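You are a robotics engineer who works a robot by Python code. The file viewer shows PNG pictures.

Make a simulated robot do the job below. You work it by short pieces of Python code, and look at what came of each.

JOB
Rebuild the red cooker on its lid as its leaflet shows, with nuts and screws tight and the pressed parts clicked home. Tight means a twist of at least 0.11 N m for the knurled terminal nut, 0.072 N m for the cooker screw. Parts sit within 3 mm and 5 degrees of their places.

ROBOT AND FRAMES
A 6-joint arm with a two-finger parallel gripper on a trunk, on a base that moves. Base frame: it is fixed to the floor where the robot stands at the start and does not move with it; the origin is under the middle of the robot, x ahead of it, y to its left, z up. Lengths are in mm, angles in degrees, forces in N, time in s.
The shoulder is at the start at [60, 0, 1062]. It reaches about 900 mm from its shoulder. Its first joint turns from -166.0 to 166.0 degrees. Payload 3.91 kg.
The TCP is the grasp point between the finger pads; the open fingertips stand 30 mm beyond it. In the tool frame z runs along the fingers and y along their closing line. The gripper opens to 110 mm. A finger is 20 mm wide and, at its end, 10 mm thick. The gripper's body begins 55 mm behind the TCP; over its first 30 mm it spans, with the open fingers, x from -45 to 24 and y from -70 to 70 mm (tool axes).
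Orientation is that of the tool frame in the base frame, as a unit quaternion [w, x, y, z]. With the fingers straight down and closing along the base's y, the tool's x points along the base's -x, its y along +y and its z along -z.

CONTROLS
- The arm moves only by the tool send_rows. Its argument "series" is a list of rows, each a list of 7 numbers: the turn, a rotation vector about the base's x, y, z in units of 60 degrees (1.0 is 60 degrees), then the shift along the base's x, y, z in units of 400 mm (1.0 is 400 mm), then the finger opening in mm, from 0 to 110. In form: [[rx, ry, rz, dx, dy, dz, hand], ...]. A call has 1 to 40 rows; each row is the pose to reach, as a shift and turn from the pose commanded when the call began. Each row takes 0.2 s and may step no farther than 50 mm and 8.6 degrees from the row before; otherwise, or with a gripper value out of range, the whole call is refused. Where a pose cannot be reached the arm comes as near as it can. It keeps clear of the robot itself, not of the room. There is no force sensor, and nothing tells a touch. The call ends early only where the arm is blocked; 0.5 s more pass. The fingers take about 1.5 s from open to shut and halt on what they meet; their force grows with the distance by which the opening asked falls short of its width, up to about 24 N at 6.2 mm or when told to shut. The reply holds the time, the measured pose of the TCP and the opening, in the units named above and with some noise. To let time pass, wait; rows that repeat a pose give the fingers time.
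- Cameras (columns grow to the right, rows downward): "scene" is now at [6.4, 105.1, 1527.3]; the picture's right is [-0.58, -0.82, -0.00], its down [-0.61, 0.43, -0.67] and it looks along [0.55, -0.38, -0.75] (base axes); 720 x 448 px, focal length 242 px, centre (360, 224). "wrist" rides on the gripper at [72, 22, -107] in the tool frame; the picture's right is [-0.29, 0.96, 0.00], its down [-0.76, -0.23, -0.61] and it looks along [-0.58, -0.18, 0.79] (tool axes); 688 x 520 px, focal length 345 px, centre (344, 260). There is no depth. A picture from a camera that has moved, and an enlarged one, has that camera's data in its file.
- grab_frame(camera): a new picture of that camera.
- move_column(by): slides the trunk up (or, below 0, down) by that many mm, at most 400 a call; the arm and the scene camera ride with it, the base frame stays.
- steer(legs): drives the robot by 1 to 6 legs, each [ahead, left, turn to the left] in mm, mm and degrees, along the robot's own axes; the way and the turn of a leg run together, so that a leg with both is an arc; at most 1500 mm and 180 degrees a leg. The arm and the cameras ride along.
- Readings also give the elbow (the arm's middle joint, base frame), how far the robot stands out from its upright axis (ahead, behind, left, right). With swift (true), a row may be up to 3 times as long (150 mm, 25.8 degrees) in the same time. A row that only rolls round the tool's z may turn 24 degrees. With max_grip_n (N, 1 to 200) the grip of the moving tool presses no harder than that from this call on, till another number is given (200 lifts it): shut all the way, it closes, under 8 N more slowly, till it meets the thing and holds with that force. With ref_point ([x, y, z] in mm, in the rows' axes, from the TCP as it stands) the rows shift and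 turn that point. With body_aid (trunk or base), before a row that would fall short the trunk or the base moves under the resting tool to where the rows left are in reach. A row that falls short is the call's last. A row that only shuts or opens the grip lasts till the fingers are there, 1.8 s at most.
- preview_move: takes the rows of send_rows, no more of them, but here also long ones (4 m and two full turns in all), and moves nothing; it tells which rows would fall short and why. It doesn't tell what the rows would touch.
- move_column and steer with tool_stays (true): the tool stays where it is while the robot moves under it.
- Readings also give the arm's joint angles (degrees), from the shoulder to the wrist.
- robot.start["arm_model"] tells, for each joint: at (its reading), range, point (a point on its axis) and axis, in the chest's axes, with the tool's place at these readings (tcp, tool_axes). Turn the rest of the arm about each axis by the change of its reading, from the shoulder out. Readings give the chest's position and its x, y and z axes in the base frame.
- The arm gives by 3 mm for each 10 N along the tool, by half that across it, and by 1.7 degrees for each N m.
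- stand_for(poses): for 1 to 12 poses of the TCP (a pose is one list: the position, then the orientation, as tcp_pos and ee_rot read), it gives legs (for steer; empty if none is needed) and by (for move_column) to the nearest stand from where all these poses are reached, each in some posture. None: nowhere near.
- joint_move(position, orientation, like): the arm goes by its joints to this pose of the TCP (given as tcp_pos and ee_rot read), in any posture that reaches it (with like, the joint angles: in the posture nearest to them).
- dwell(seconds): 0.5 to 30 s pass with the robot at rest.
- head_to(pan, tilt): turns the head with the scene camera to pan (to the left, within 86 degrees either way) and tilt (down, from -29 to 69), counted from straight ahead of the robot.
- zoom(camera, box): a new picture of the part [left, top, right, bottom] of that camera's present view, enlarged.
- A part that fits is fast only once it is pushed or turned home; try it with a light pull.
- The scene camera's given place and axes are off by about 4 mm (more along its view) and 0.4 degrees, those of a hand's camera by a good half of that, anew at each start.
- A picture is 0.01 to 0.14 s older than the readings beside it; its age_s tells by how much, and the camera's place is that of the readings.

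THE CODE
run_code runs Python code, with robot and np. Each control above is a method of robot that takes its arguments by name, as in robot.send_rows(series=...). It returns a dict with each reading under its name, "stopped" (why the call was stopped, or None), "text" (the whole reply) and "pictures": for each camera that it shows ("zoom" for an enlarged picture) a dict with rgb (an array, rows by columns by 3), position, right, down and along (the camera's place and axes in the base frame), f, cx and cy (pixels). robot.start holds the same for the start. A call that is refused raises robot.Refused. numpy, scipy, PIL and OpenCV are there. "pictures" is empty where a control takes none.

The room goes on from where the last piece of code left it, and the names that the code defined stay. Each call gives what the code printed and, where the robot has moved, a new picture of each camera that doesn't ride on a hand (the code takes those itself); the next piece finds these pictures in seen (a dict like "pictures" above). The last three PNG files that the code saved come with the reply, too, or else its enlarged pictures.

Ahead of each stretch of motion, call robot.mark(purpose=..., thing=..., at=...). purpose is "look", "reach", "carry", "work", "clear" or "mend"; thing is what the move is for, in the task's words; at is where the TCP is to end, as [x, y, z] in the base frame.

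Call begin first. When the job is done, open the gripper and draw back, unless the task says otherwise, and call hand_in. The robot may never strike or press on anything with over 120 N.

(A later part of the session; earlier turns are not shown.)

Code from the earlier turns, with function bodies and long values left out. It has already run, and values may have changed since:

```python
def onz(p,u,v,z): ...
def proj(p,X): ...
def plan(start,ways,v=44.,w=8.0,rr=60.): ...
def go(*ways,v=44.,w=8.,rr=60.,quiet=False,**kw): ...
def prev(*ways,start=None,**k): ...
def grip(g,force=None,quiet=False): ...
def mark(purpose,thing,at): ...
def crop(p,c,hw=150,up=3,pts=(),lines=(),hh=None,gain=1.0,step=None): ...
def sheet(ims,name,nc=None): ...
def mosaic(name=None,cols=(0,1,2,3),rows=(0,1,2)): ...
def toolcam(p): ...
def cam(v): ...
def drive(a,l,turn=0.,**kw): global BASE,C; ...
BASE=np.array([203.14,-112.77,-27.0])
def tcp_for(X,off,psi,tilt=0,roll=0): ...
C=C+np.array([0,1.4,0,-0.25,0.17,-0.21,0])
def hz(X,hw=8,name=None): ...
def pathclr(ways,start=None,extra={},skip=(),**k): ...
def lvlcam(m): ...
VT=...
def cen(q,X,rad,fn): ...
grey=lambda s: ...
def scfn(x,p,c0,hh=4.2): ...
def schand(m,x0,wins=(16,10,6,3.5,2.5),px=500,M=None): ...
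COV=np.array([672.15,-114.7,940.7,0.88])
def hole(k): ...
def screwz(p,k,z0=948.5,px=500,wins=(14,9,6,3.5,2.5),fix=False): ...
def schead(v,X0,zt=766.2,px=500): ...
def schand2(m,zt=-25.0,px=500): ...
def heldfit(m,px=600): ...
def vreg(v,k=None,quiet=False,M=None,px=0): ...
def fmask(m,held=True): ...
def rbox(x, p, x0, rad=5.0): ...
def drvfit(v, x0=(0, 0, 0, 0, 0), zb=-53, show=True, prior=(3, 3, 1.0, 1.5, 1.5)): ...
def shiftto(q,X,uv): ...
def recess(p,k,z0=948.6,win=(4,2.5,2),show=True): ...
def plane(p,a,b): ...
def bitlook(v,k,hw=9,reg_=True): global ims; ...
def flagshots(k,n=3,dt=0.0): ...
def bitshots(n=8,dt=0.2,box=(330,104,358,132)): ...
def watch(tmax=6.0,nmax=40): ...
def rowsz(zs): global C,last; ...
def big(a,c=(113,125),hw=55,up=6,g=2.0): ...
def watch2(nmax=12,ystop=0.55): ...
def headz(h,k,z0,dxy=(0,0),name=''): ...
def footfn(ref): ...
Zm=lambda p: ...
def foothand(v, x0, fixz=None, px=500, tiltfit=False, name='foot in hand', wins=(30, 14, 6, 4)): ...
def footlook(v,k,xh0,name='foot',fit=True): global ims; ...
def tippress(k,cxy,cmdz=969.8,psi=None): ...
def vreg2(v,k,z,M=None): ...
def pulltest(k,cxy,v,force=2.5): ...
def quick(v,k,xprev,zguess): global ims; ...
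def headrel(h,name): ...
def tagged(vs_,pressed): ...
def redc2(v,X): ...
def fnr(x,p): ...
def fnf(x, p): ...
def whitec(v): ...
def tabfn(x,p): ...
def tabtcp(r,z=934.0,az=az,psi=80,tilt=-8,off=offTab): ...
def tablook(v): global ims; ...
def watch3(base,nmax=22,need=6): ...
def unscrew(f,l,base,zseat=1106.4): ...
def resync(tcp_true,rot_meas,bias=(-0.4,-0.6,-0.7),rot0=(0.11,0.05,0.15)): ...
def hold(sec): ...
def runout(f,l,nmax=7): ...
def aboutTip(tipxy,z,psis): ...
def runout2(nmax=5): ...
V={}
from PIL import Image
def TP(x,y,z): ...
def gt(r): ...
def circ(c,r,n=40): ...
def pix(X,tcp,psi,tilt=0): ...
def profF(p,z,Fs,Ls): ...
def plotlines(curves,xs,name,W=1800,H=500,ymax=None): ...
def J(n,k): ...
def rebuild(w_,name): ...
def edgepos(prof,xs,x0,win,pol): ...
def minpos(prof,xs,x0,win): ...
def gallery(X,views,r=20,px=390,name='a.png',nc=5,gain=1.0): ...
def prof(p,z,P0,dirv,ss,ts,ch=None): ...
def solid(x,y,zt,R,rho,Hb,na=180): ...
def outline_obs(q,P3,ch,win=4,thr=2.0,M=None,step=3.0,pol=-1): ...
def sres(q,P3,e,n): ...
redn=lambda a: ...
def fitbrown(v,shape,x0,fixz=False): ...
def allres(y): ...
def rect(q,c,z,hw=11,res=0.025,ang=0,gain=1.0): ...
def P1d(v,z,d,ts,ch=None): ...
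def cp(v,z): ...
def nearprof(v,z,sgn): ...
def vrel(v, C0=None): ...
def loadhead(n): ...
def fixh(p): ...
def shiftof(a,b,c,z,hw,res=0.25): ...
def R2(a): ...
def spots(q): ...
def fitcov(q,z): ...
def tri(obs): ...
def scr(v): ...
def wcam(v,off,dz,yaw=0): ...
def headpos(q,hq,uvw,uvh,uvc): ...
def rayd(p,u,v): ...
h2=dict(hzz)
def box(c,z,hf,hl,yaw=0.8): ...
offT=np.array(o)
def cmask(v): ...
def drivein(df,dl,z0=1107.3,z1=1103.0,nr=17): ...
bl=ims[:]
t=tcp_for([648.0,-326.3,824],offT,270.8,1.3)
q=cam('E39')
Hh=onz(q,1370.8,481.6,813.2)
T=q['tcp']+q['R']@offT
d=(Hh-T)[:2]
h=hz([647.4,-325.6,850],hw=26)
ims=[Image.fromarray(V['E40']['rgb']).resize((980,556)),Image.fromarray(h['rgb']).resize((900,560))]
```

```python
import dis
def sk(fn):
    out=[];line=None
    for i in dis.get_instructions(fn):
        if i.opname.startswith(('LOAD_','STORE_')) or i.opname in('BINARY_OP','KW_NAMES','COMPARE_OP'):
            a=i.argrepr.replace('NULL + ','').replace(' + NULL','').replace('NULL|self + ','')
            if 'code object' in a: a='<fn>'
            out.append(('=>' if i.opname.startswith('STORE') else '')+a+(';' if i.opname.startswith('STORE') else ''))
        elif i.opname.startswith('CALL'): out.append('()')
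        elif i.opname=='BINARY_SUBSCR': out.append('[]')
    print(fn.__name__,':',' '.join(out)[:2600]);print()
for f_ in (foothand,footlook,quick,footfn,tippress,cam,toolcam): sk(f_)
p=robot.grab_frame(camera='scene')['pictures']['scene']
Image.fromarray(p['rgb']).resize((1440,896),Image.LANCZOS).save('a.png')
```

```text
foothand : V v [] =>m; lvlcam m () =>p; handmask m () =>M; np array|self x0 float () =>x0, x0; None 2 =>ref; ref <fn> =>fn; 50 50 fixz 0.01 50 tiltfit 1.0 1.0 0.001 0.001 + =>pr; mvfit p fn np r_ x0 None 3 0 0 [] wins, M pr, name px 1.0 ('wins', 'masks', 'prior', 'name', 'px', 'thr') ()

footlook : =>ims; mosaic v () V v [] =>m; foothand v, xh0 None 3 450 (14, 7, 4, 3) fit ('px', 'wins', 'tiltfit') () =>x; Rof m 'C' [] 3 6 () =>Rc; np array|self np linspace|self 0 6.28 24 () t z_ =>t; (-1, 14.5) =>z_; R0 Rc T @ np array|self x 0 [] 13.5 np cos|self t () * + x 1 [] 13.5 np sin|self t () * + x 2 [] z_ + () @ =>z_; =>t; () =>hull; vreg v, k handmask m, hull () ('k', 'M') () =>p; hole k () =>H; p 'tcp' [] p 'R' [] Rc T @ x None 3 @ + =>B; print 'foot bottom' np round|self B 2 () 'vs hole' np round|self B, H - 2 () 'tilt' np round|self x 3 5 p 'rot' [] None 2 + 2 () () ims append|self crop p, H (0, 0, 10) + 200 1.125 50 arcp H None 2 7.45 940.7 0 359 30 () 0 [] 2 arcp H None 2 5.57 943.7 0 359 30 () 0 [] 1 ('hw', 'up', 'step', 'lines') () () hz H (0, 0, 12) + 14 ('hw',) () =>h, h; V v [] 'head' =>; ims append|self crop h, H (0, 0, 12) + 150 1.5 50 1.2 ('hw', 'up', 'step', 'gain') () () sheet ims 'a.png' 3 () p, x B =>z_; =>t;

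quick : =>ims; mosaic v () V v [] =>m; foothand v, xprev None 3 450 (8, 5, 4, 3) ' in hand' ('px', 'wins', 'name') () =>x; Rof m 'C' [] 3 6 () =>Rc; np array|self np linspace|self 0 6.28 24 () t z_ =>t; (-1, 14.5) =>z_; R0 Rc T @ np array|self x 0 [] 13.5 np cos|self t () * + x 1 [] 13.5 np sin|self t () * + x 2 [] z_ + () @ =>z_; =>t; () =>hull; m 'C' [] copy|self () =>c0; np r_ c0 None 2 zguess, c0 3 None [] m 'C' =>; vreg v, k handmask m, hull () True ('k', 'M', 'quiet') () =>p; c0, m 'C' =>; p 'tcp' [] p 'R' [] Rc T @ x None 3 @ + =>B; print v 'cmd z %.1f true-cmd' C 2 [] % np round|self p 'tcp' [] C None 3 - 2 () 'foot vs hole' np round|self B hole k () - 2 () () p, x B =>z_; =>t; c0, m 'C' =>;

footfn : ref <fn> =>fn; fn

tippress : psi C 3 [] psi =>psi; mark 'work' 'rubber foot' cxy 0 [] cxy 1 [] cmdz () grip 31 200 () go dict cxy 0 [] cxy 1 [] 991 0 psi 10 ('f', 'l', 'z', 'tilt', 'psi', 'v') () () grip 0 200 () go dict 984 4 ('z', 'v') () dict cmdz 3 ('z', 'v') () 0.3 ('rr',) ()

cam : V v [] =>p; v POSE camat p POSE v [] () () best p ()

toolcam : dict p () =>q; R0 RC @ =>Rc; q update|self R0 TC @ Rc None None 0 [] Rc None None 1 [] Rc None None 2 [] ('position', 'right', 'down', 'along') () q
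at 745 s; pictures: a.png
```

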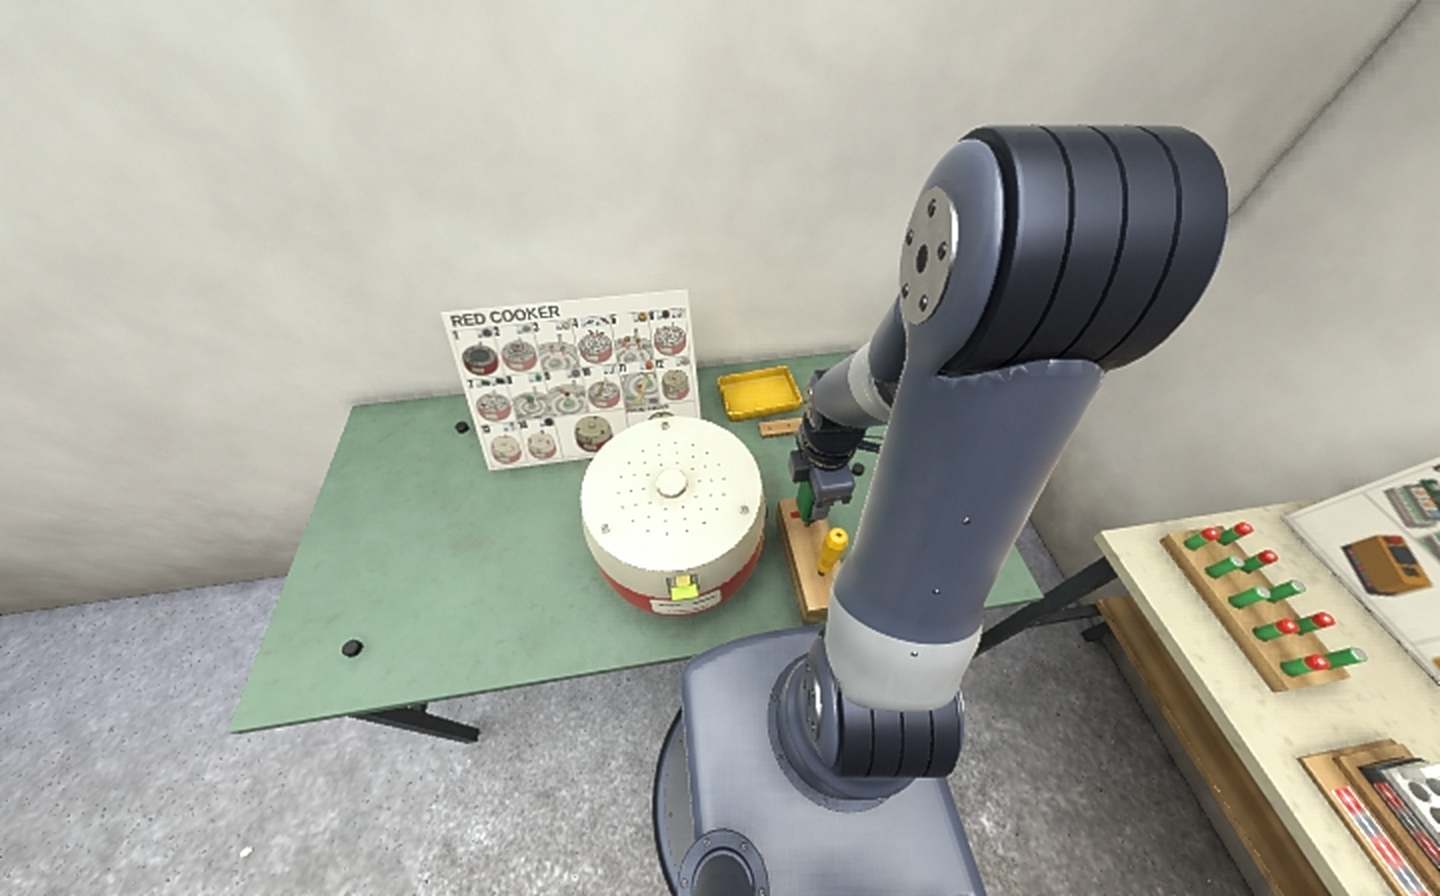

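```python
ims=[]
z=robot.zoom(camera='scene',box=[240,200,315,240])['pictures']['zoom']
ims.append(Image.fromarray(z['rgb']).resize((1300,int(1300*z['rgb'].shape[0]/z['rgb'].shape[1])),Image.LANCZOS))
sheet(ims,'b.png',1)
ims=[]
FEET=[np.array([781.7,-471,748]),np.array([568.3,401.3,748]),np.array([995.1,309.6,748])]
for X in FEET:
    h=hz(X,hw=10)
    ims.append(crop(h,X,hw=200,up=1.5,step=50,gain=1.5,lines=[circ(np.r_[X[:2],741.3],11.96),circ(np.r_[X[:2],754.7],11.96)]))
sheet(ims,'a.png',3)
print(last.keys() if isinstance(last,dict) else last)
```

```text
dict_keys(['stopped', 'text', 'time', 'tcp_pos', 'ee_rot', 'gripper_width', 'joint angles', 'elbow', "joints allow a turn about the tool's z of", 'trunk travel left (down, up)', 'robot x, y, heading', 'stands out', 'chest position', 'chest axes', 'head pan, tilt', 'pictures'])
at 745 s; pictures: b.png, a.png
```

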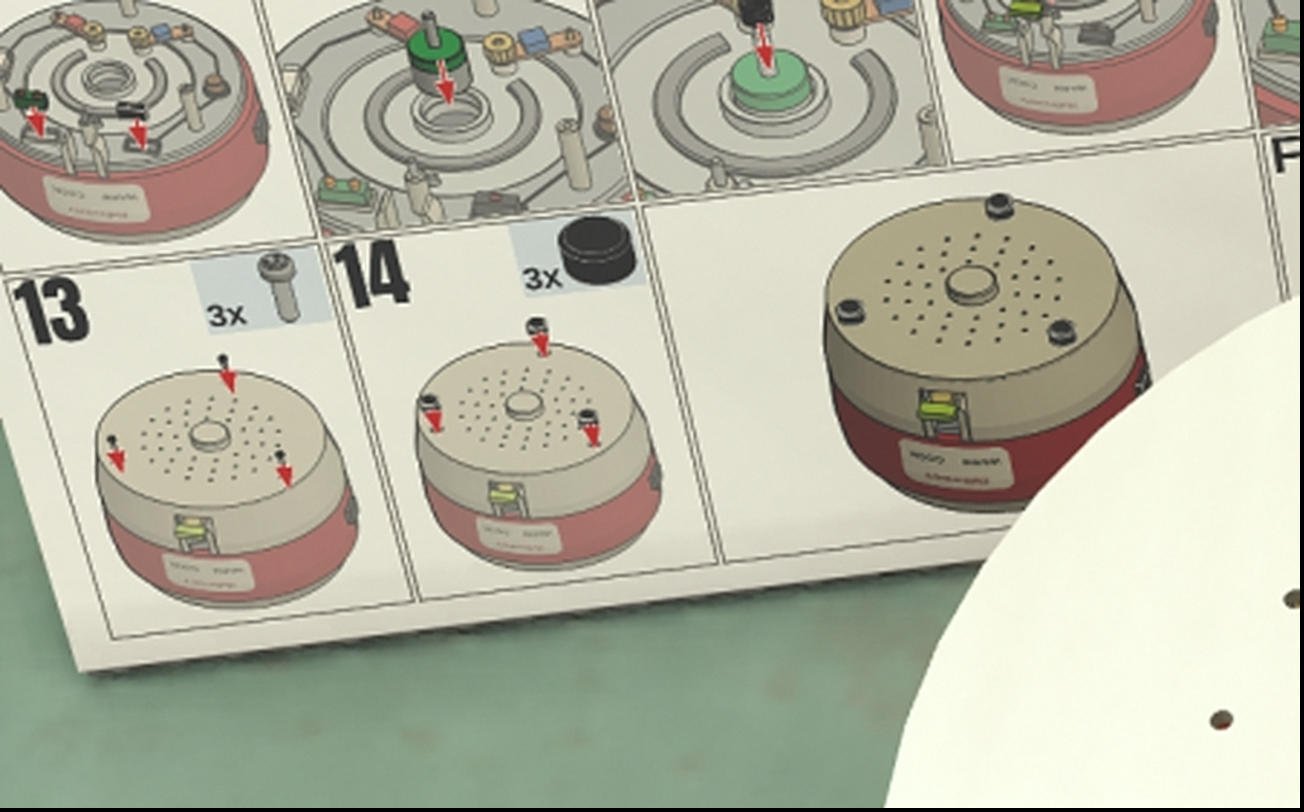

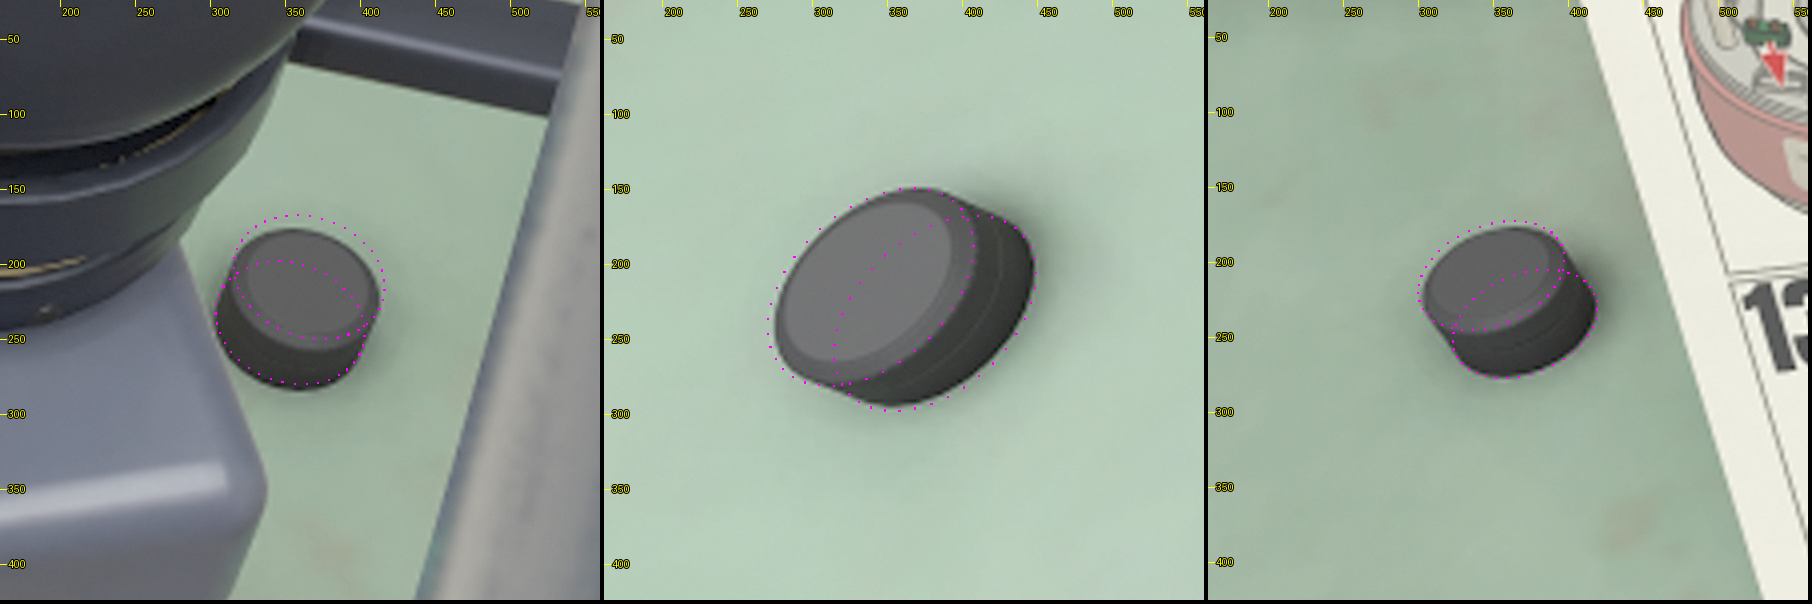

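```python
ways=[dict(z=1012,tilt=0,f=C[0],l=C[1],v=30),dict(f=781,l=-470.3,z=960,psi=240,g=40,v=44),dict(z=800,v=40)]
st=C.copy(); st[6]=56
try:
    print(pathclr(ways,start=st,rr=35))
except Exception as e: print('pc',e)
prev(*ways,start=st,rr=35)
```

```text
pc 'NoneType' object is not subscriptable
14 rows: every row is in reach
at 745 s; pictures: scene
```

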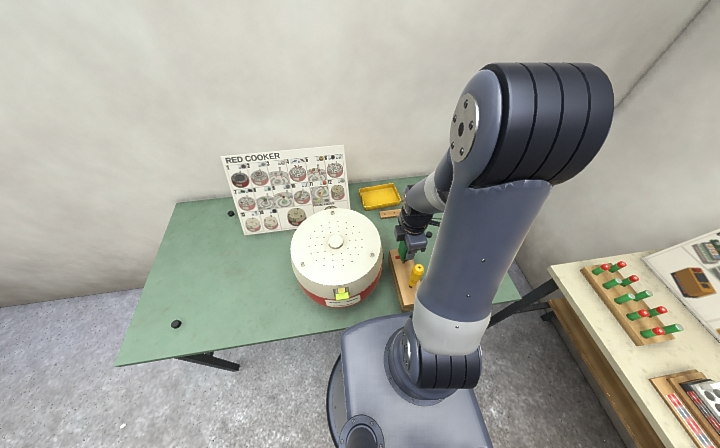

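```python
P_=plan(st,ways,rr=35)
print(np.round(np.array(P_),1))
sk(pathclr)
```

```text
[[ 649.1 -323.2  922.2  270.8    1.2    0.    56. ]
 [ 649.1 -323.2  948.7  270.8    0.8    0.    56. ]
 [ 649.1 -323.2  978.1  270.8    0.4    0.    56. ]
 [ 659.8 -335.2 1004.4  268.3    0.     0.    54.7]
 [ 687.4 -365.9  996.9  261.9    0.     0.    51.4]
 [ 715.1 -396.8  986.   255.4    0.     0.    48. ]
 [ 742.9 -427.8  975.   248.9    0.     0.    44.6]
 [ 769.8 -457.8  961.4  242.6    0.     0.    41.4]
 [ 781.  -470.3  926.4  240.     0.     0.    40. ]
 [ 781.  -470.3  887.3  240.     0.     0.    40. ]
 [ 781.  -470.3  848.2  240.     0.     0.    40. ]
 [ 781.  -470.3  812.7  240.     0.     0.    40. ]
 [ 781.  -470.3  800.   240.     0.     0.    40. ]]
pathclr : plan start C np array|self start float () ways k () =>path; =>best; enumerate path () =>i, c; clr c, extra False skip () items|self () =>kk, d; kk, best d, best kk [] 0 [] bool(<) d, i best, kk =>; print len path () 'rows' best () path
at 745 s; pictures: none, as the robot has not moved
```

```python
mark('clear','screwdriver',[C[0],C[1],1020])
grip(56,200)
mark('reach','rubber foot',[781,-470.3,774.5])
go(dict(z=1022,tilt=0,v=32),dict(f=781,l=-470.3,z=965,psi=240,g=40,v=44),dict(z=800,v=40),rr=35)
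mosaic('Q1')
ims=[]
p=cam('Q1')
X=np.array([781,-470.3,748.])
ims.append(crop(p,X,hw=330,up=1.2,step=50,gain=1.2,lines=[circ(np.r_[X[:2],741.3],11.96),circ(np.r_[X[:2],754.7],11.96)]))
sheet(ims,'a.png',1)
print(C,V['Q1'].keys())
```

```text
t 745.1 cmd [ 649.05 -323.16  912.6   270.8     1.3     0.     56.  ] | err [-1.38 -0.81 -0.4 ] rot [-0.04  0.02 -0.2 ] | w 55.8 | j [8.1, 24.0, 0.0, 119.7, -2.2, 36.2, -96.7] | trunk 88.0 | stop None
t 748.2 cmd [ 781.  -470.3  800.   240.     0.     0.    40. ] | err [-0.42  0.02 -1.3 ] rot [-0.17 -0.16 -0.23] | w 40.3 | j [24.6, 56.2, 0.0, 86.4, -0.2, 37.2, -83.9] | trunk 88.0 | stop None
[ 781.  -470.3  800.   240.     0.     0.    40. ] dict_keys(['position', 'right', 'down', 'along', 'f', 'cx', 'cy', 'age_s', 'rgb', 'C', 'read'])
at 748 s; pictures: scene, a.png
```

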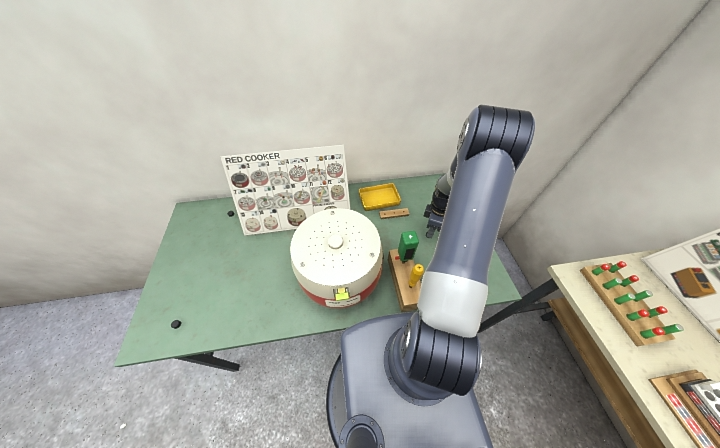

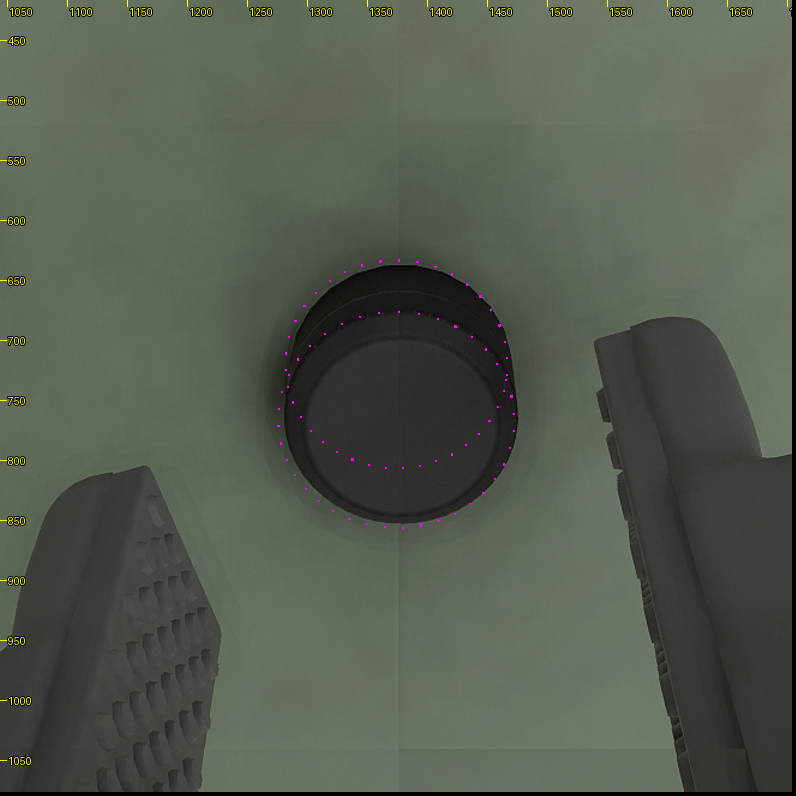

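```python
ims=[]
x=foothand('Q1',[0,0,741.3-799.2],wins=(20,10,6,4))
print(x)
sheet(ims,'a.png',2)
sk(lvlcam)
```

```text
foot in hand [  0.52   1.21 -58.26   0.     0.  ] inl 51/53 med 0.15
[  0.52   1.21 -58.26   0.     0.  ]
lvlcam : dict m () =>q, m; 'C' [] =>c; Rof c 3 6 () =>R, R; RC @ =>Rc; q update|self R TC @ Rc None None 0 [] Rc None None 1 [] Rc None None 2 [] ('position', 'right', 'down', 'along') () q
at 748 s; pictures: a.png
```

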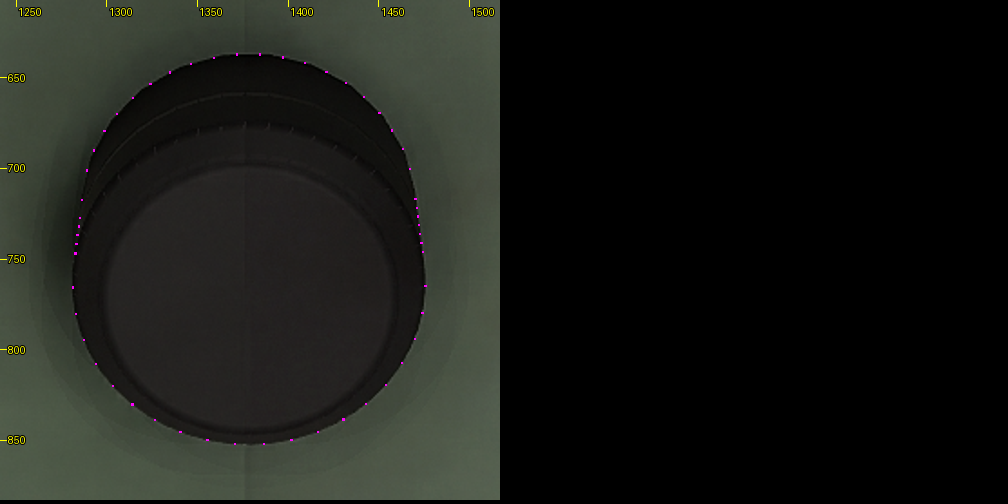

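```python
go(dict(f=781.3,l=-469.4,z=774.5,g=34,v=14))
grip(0,200)
mosaic('Q2'); ims=[]
x=foothand('Q2',[0,0,-32.6],wins=(14,8,5,4),tiltfit=True)
sheet(ims,'a.png',2)
```

```text
t 750.0 cmd [ 781.3 -469.4  774.5  240.     0.     0.    34. ] | err [-1.17 -0.44  1.5 ] rot [-0.16  0.17 -0.12] | w 34.0 | j [24.3, 59.4, 0.0, 85.5, -0.3, 35.1, -83.5] | trunk 88.0 | stop None
t 751.0 cmd [ 781.3 -469.4  774.5  240.     0.     0.     0. ] | err [-1.53 -0.4   1.9 ] rot [-0.07  0.25 -0.12] | w 22.9 | j [24.3, 59.4, 0.0, 85.6, -0.3, 35.2, -83.5] | trunk 88.0 | stop None
foot in hand [ -0.14  -0.35 -34.83   0.23   0.1 ] inl 27/28 med 0.13
at 751 s; pictures: scene, a.png
```

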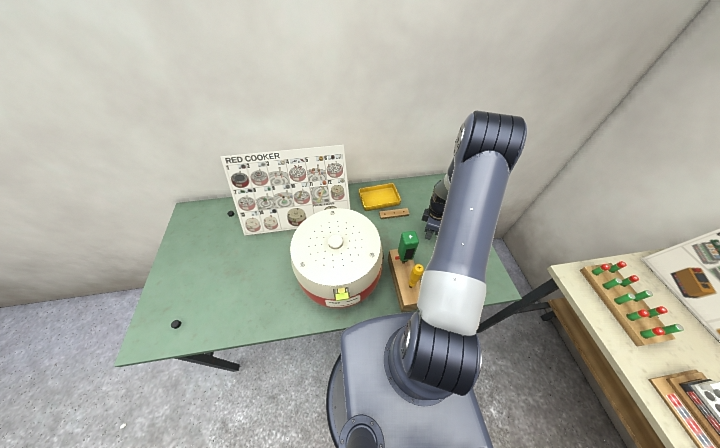

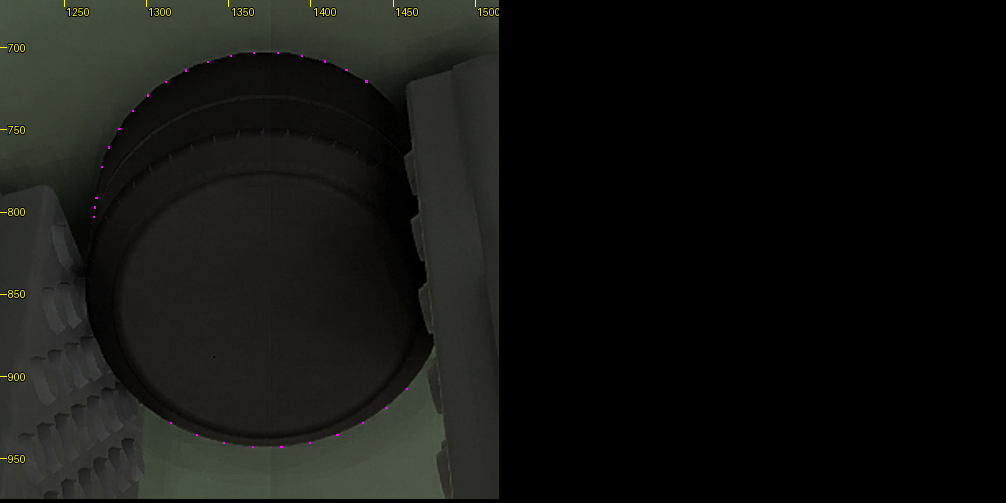

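```python
xh=x.copy()
H=hole(2); print(H)
tgt=H[:2]+np.array([0.2,-0.1])-xh[:2]+np.array([1.4,0])
mark('carry','rubber foot',[tgt[0],tgt[1],975])
go(dict(z=900,f=775,l=-460,v=40),dict(f=745,l=-410,z=1028,v=44),dict(f=tgt[0],l=tgt[1],z=1022,v=44),dict(z=990,v=16),rr=40)
p,x,B=footlook('Q3',2,xh)
```

```text
[ 618.69 -210.67  940.7 ]
t 754.5 cmd [ 620.44 -210.42  990.    240.      0.      0.      0.  ] | err [-0.89 -1.74  0.2 ] rot [ 0.    0.   -0.23] | w 22.7 | j [-13.9, 8.9, 0.0, 119.1, 0.0, 52.0, -45.6] | trunk 88.0 | stop None
foot in hand [ -0.1   -0.32 -34.84   0.08  -0.06] inl 28/28 med 0.05
Q3 tcp [ 618.84 -211.25  989.97] true-cmd [-1.6  -0.83 -0.03] rot [-0.05 -0.03  0.04] vents 4 collar 0 0.00 rim 98 0.52
foot bottom [ 618.75 -211.6   955.13] vs hole [ 0.06 -0.93 14.43] tilt [ 0.03 -0.09]
at 754 s; pictures: scene, a.png
```

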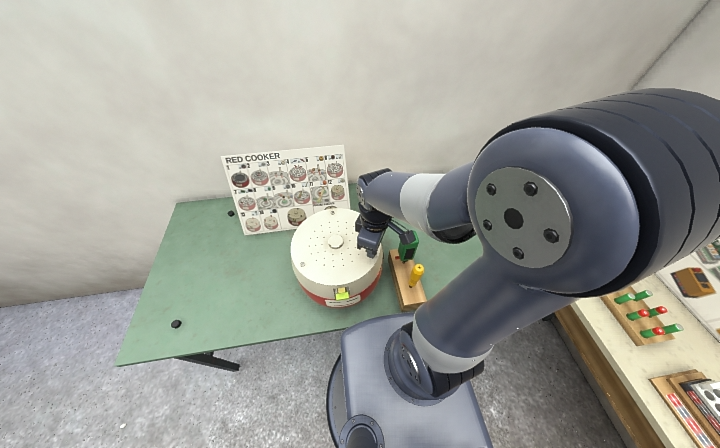

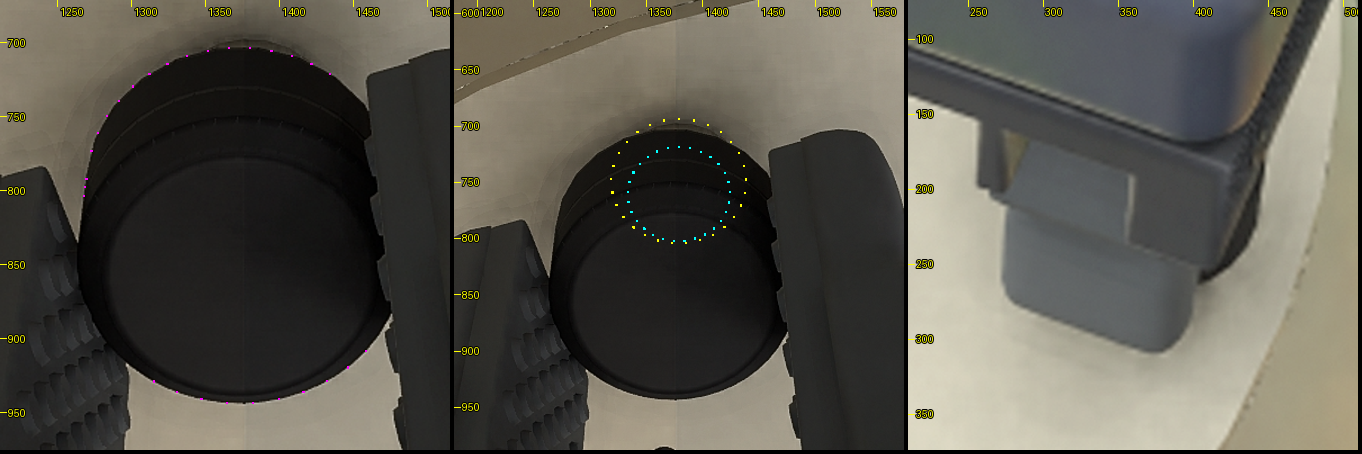

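```python
sk(vreg)
print(np.array(VT).shape)
def ventsW():
    a=np.radians(COV[3]);Rz=np.array([[np.cos(a),-np.sin(a)],[np.sin(a),np.cos(a)]])
    return Rz
im=Image.fromarray(p['rgb']); 
from PIL import ImageDraw
d=ImageDraw.Draw(im)
for P in circ(np.r_[COV[:2],940.7],127.6,360):
    u,v=proj(p,P)[:2]; d.ellipse([u-2,v-2,u+2,v+2],fill='magenta')
print(im.size)
im.resize((im.size[0]*2//3,im.size[1]*2//3),Image.LANCZOS).save('a.png')
```

```text
vreg : V v [] =>m; m 'C' [] =>c; Rof c 3 6 () =>Rc; M handmask m () M =>M; np c_ VT None None None 2 [] rot2 COV 3 [] () T @ COV None 2 + np full|self len VT () COV 2 [] () [] =>VW; Rc c m <fn> =>mk; np array|self (0, 0, -0.5, 0, 0, 0.25) () =>y; vents m M () =>uv; k int np argmin|self range 3 () i =>i; np linalg norm|self hole i () None 2 c None 2 - () =>i; () () =>k; hole k () =>H; azto mk y () H () =>a; cat2 arcp H 5.57 COV 2 [] 3 + a 110 - a 110 + 30 () arcp H 7.45 COV 2 [] a 70 - a 70 + 16 () arcp COV None 2 127.45 COV 2 [] 0 359 240 () () =>X; =>T_; np r_ np full|self 30 0.5 () np full|self 16 1.2 () np full|self 240 2.0 () [] =>wt; ((40, 22), (14, 10), (5, 5), (3, 3)) =>tol, win; mk y () =>p; VW p 'position' [] - p 'along' [] @ 30 > =>front; proj p VW () =>Q; 100000.0 Q, front =>; len uv () np linalg norm|self uv None None None [] Q None [] - 2 ('axis',) () =>D, D; argmin|self 1 () =>j; D min|self 1 () tol < =>kk; np zeros|self 0 int () =>j; np zeros|self 0 bool () =>kk; np zeros|self (0, 2) () =>uv; clear M proj p X () () X p 'position' [] - p 'along' [] @ 30 > & =>ok; edges p X T_, win 0 () =>e; =>nn; =>st; ok st 2 > &= =>ok; win 6 bool(>) ok None 46 kk sum|self () 3 < np arange|self 46 () 30 < & &= =>; VW X e j kk mk nn ok uv wt <fn> =>res; least_squares res y 'cauchy' max 1.5 win 2 / () ('loss', 'f_scale') () =>s; s x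 =>y; mk y () =>p; proj p X () e - nn * sum|self 1 () =>r; quiet print v 'tcp' np round|self p 'tcp' [] 2 () 'true-cmd' np round|self y None 3 2 () 'rot' np round|self y 3 None 2 () 'vents' kk sum|self () 'collar %d %.2f rim %d %.2f' ok None 30 sum|self () ok None 30 any|self () np median|self np abs|self r None 30 ok None 30 [] () () 0 ok 46 None sum|self () ok 46 None any|self () np median|self np abs|self r 46 None ok 46 None [] () () 0 % () p =>i;

(42, 3)
(2752, 1560)
at 754 s; pictures: a.png
```

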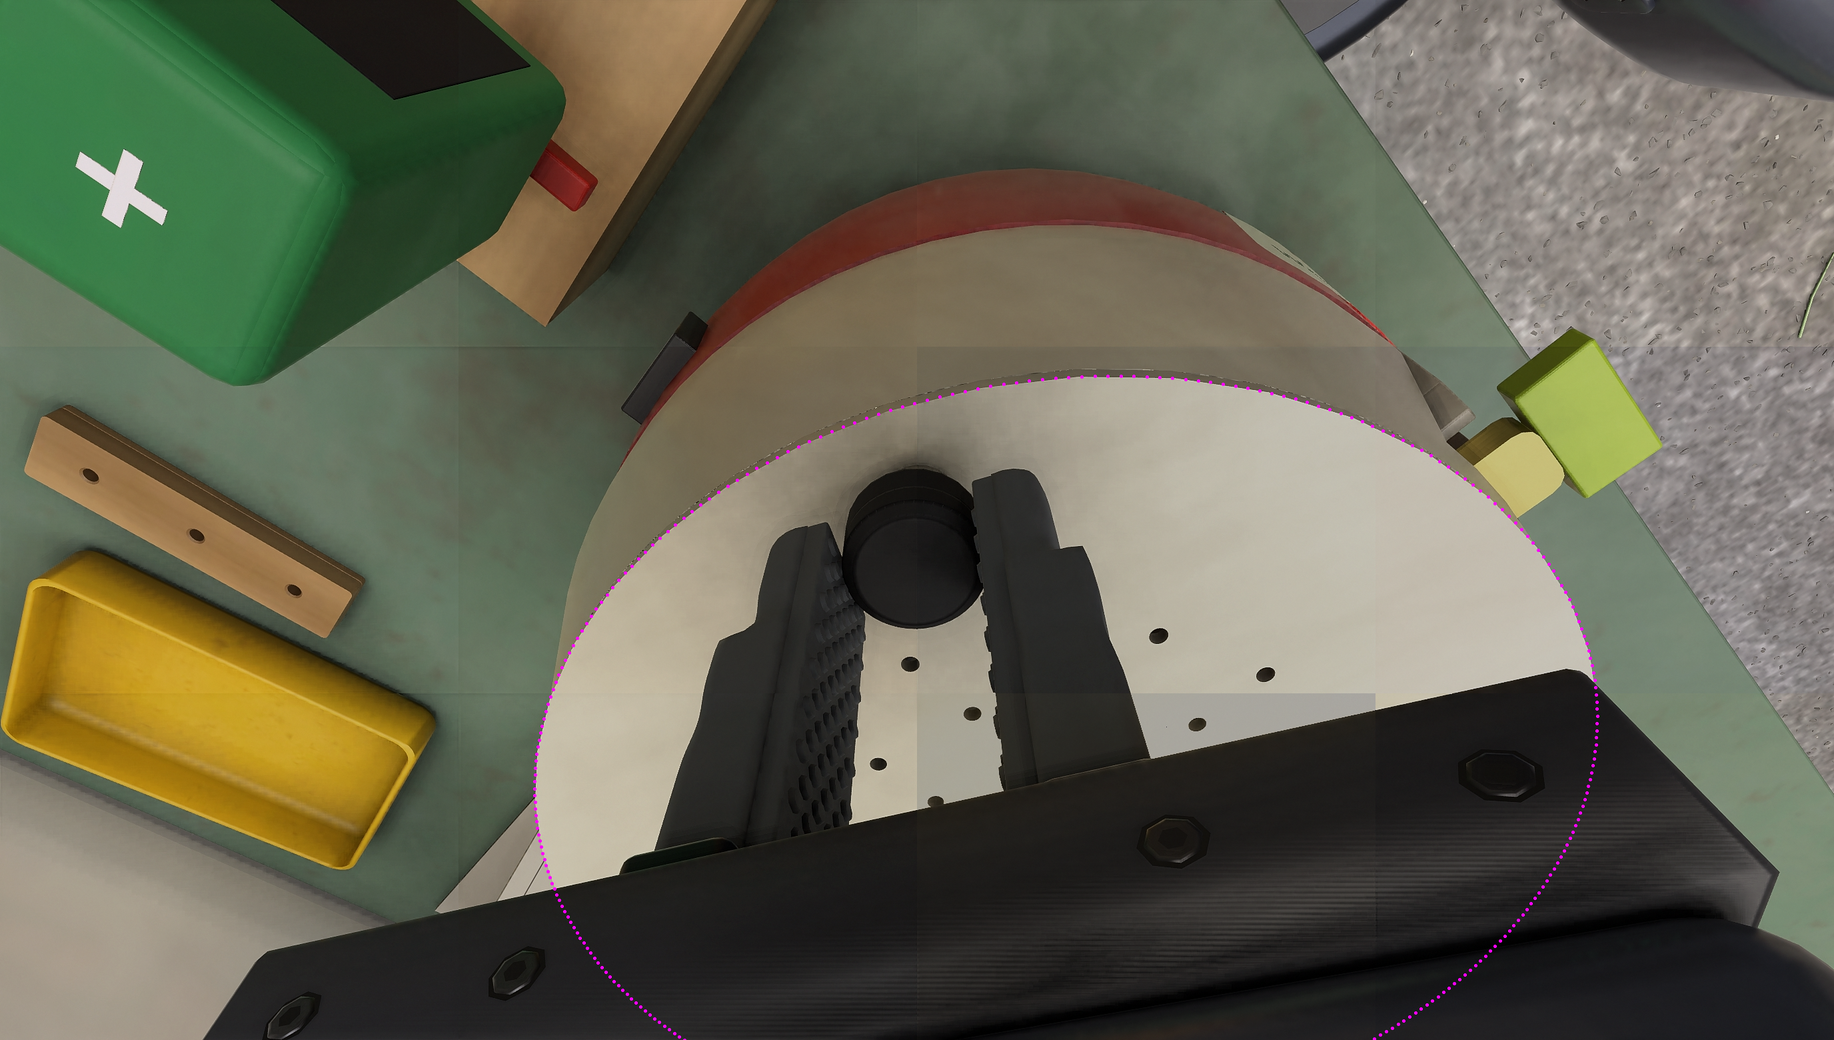

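```python
go(dict(f=C[0]+0.15,l=C[1]+0.85,z=979.6,v=6))
p,x,B=quick('Q4',2,x,979.6)
```

```text
t 755.7 cmd [ 620.59 -209.57  979.6   240.      0.      0.      0.  ] | err [-2.4  -0.36  0.3 ] rot [ 0.    0.   -0.23] | w 22.7 | j [-14.4, 10.4, 0.0, 119.9, 0.0, 49.7, -45.1] | trunk 88.0 | stop None
 in hand [ -0.08  -0.3  -34.87   0.    -0.  ] inl 28/28 med 0.22
Q4 cmd z 979.6 true-cmd [-1.84  0.38  0.46] foot vs hole [-0.02  1.14  4.5 ]
at 756 s; pictures: scene, 4924_zoom.png, 4925_zoom.png, 4926_zoom.png
```

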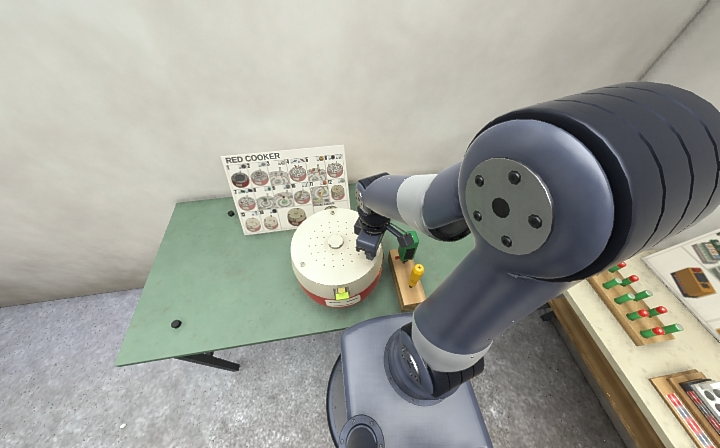

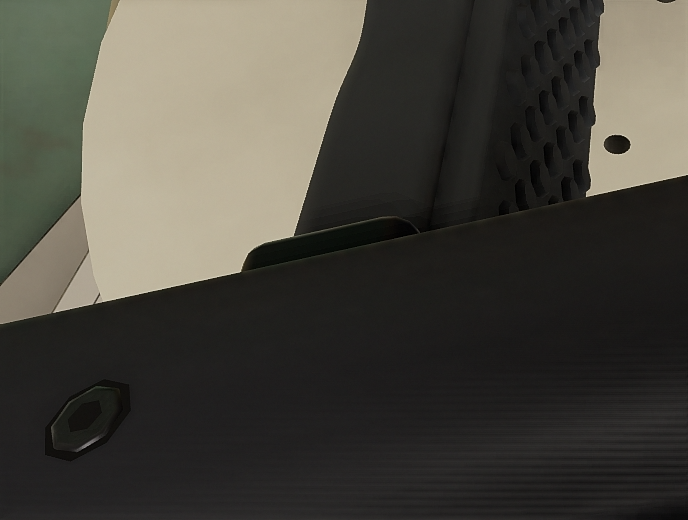

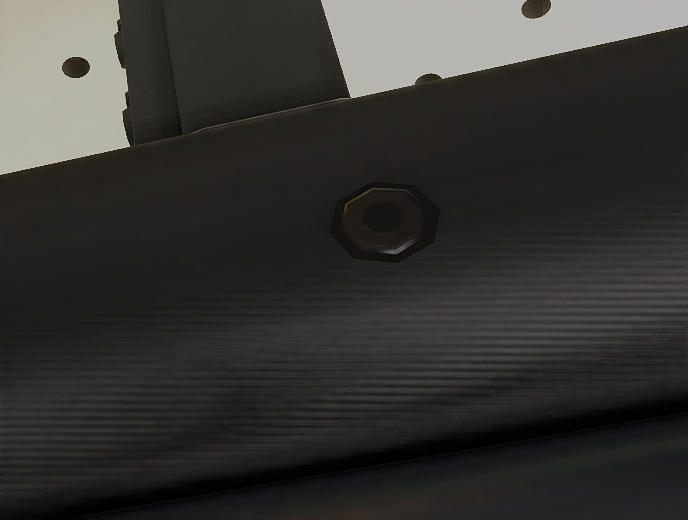

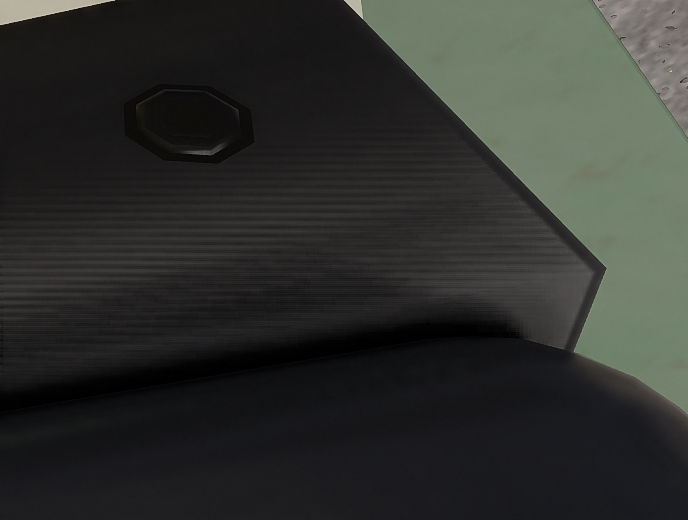

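```python
go(dict(f=C[0]+0.15,l=C[1]-1.0,z=978.4,v=3))
p,x,B=quick('Q5',2,x,978.6)
sheet(ims,'a.png',1)
```

```text
t 756.3 cmd [ 620.74 -210.57  978.4   240.      0.      0.      0.  ] | err [-0.72  0.34 -0.9 ] rot [ 0.    0.   -0.23] | w 22.7 | j [-14.2, 10.6, 0.0, 120.0, 0.0, 49.3, -45.3] | trunk 88.0 | stop None
 in hand [ -0.09  -0.3  -34.86   0.    -0.  ] inl 28/28 med 0.21
Q5 cmd z 978.4 true-cmd [-2.06  0.61 -0.23] foot vs hole [-0.1   0.37  2.61]
at 756 s; pictures: scene, a.png
```

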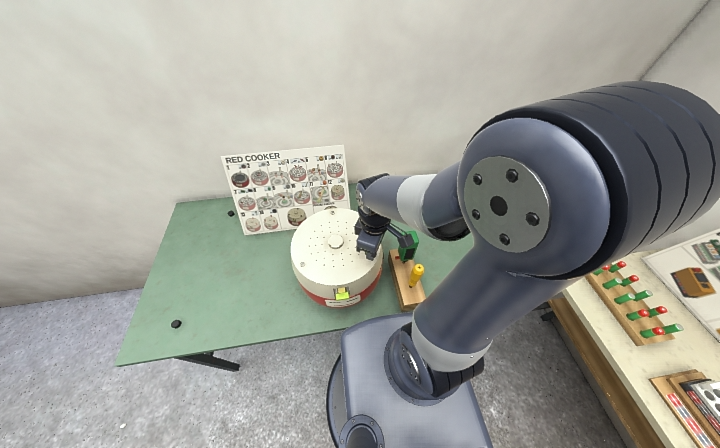

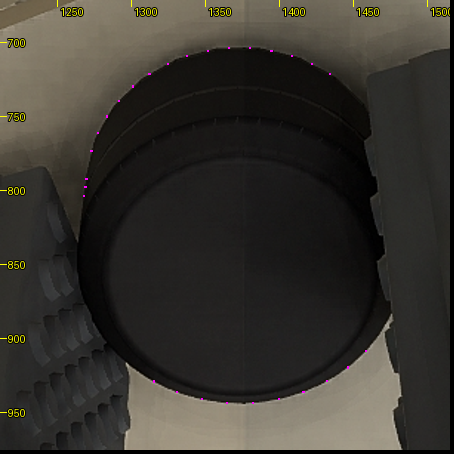

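```python
mark('work','rubber foot',[C[0]+0.3,C[1]-0.45,975.4])
go(dict(f=C[0]+0.3,l=C[1]-0.45,z=976.5,v=2),dict(z=969.8,v=2),rr=0.3)
p,x,B=quick('Q6',2,x,975.4)
print(x)
sheet(ims,'a.png',1)
```

```text
t 757.7 cmd [ 621.04 -211.02  969.8   240.      0.      0.      0.  ] | err [-0.43  0.3   6.  ] rot [ 0.08  0.08 -0.23] | w 22.7 | j [-14.0, 11.4, 0.0, 120.0, 0.2, 48.7, -45.6] | trunk 88.0 | stop None
 in hand [ -0.14  -0.3  -34.81   0.    -0.  ] inl 28/28 med 0.04
Q6 cmd z 969.8 true-cmd [-1.85  0.97  5.41] foot vs hole [ 0.34  0.31 -0.3 ]
[ -0.14  -0.3  -34.81   0.    -0.  ]
at 758 s; pictures: scene, a.png
```

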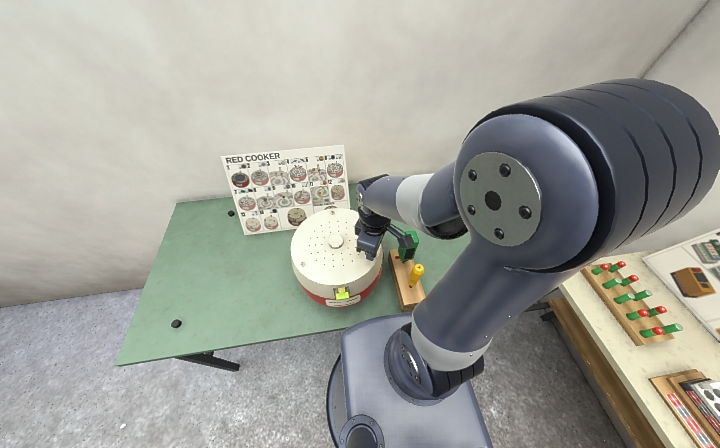

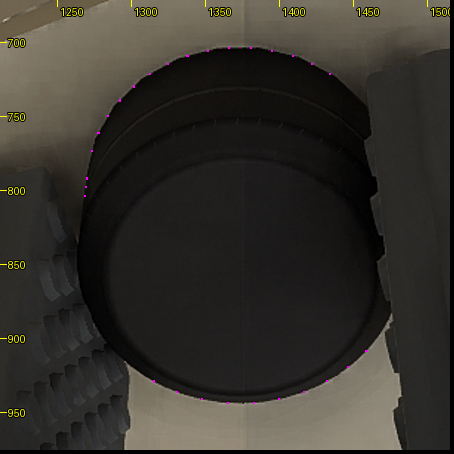

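```python
go(dict(z=974.2,v=3))
mark('clear','rubber foot',[C[0],C[1],1025])
grip(36,200)
p,x,B=quick('Q7',2,x+np.r_[0,0,1,0,0],974.5)
print(x)
h=hz(hole(2)+[0,0,6],hw=12)
ims.append(crop(h,hole(2)+[0,0,6],hw=150,up=1.5,step=50,gain=1.2))
sheet(ims,'a.png',2)
```

```text
t 758.4 cmd [ 621.04 -211.02  974.2   240.      0.      0.      0.  ] | err [-0.39  0.21  1.6 ] rot [ 0.17  0.16 -0.12] | w 22.7 | j [-13.9, 11.3, 0.0, 120.0, 0.4, 48.9, -45.9] | trunk 88.0 | stop None
t 759.0 cmd [ 621.04 -211.02  974.2   240.      0.      0.     36.  ] | err [ 0.38 -0.19  1.6 ] rot [ 0.07 -0.25 -0.12] | w 35.7 | j [-13.9, 11.2, 0.0, 120.2, 0.1, 48.4, -45.7] | trunk 88.0 | stop None
 in hand [ -1.39   0.32 -34.49   0.     0.  ] inl 54/54 med 0.15
Q7 cmd z 974.2 true-cmd [-0.73  0.3   0.74] foot vs hole [ 0.36  0.3  -0.25]
[ -1.39   0.32 -34.49   0.     0.  ]
at 759 s; pictures: scene, a.png
```

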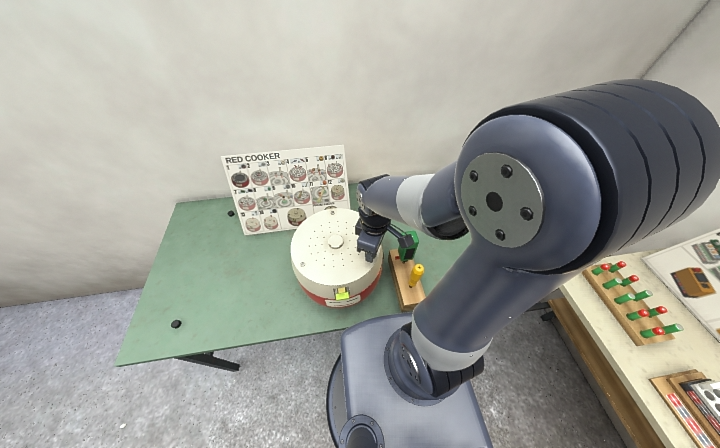

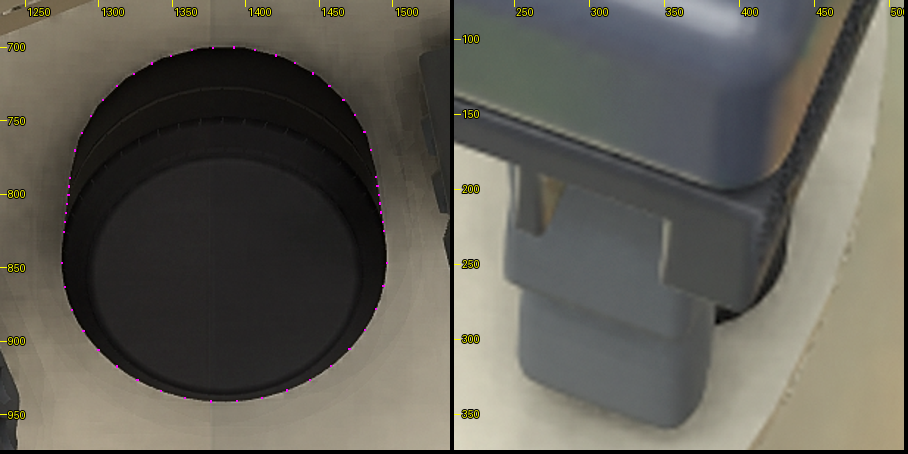

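```python
go(dict(z=1020,g=40,v=22))
print(last['stands out'],last['robot x, y, heading'])
ims=[]
h=hz(hole(2)+[0,0,6],hw=12); V['hR']=h
ims.append(crop(h,hole(2)+[0,0,6],hw=150,up=2,step=50,gain=1.2))
sheet(ims,'a.png',1)
sk(drive)
```

```text
t 760.4 cmd [ 621.04 -211.02 1020.    240.      0.      0.     40.  ] | err [-0.92 -0.06 -0.7 ] rot [ 0.08 -0.08 -0.12] | w 40.0 | j [-14.2, 5.2, 0.0, 116.5, 0.1, 58.3, -45.3] | trunk 88.0 | stop None
[385.0, 296.0, 296.0, 296.0] [136.3, -386.6, -26.5]
drive : robot steer () 'legs' float a () float l () float turn () kw () =>r; r 'robot x, y, heading' [] =>b; np r_ RW T np array|self b 0 [] b 1 [] 0 () @ [] None 2 =>nb, b; 2 [] BASE 2 [] - =>dh; kw get|self 'tool_stays' () np cos|self np radians|self dh () () np sin|self np radians|self dh () () =>s, c; C None 2 BASE None 2 - =>e; C copy|self () =>C; nb np array|self c, e 0 [] * s, e 1 [] * - s, e 0 [] * c, e 1 [] * + () + C None 2 =>; C 3 [] dh += =>; np r_ nb, b 2 [] [] =>BASE; report r () print 'base' BASE r 'stopped' [] () r
at 760 s; pictures: scene, a.png
```

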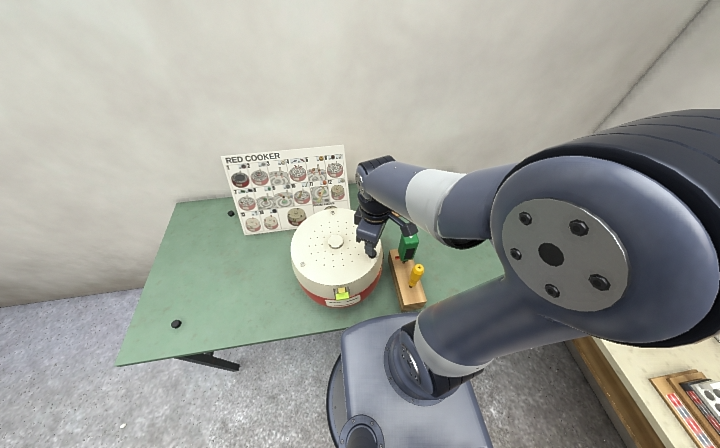

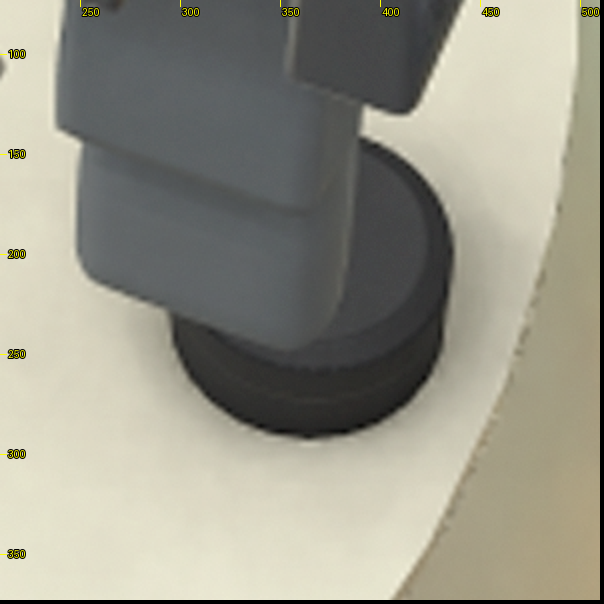

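```python
h=hz(np.array([480,-200,950.]),hw=60)
print({k:(np.round(v,2) if k!='rgb' else v.shape) for k,v in h.items() if k in('position','f','cx','cy','rgb')})
ims=[crop(h,np.array([480,-200,950.]),hw=220,up=2,step=50,lines=[np.array([[450,l,1000] for l in range(-400,-100,10)]),np.array([[500,l,900] for l in range(-200,0,10)])])]
h2=hz(np.array([450,400,100.]),hw=70)
ims.append(crop(h2,np.array([450,400,100.]),hw=220,up=2,step=50,lines=[circ(np.array([297,147,0.]),296,90),circ(np.array([297,147,250.]),296,90)]))
sheet(ims,'a.png',2)
print(last['chest position'],BASE)
```

```text
{'position': array([ 304.68, -134.94, 1530.88]), 'f': np.float64(901.2), 'cx': np.float64(295.6), 'cy': np.float64(-78.3), 'rgb': (448, 720, 3)}
Traceback (most recent call last):
  File "code457", line 4, in <module>
    h2=hz(np.array([450,400,100.]),hw=70)
  File "code114", line 3, in hz
    z=zoom((q[0]-hw*720/448,q[1]-hw,q[0]+hw*720/448,q[1]+hw),name); return corr(toW(z),SX)
  File "code2", line 4, in zoom
    z=robot.zoom(camera=cam,box=list(box))
Refused: 451.82978172974407 is not a number from 0 to 448
at 760 s; pictures: 4981_zoom.png
```

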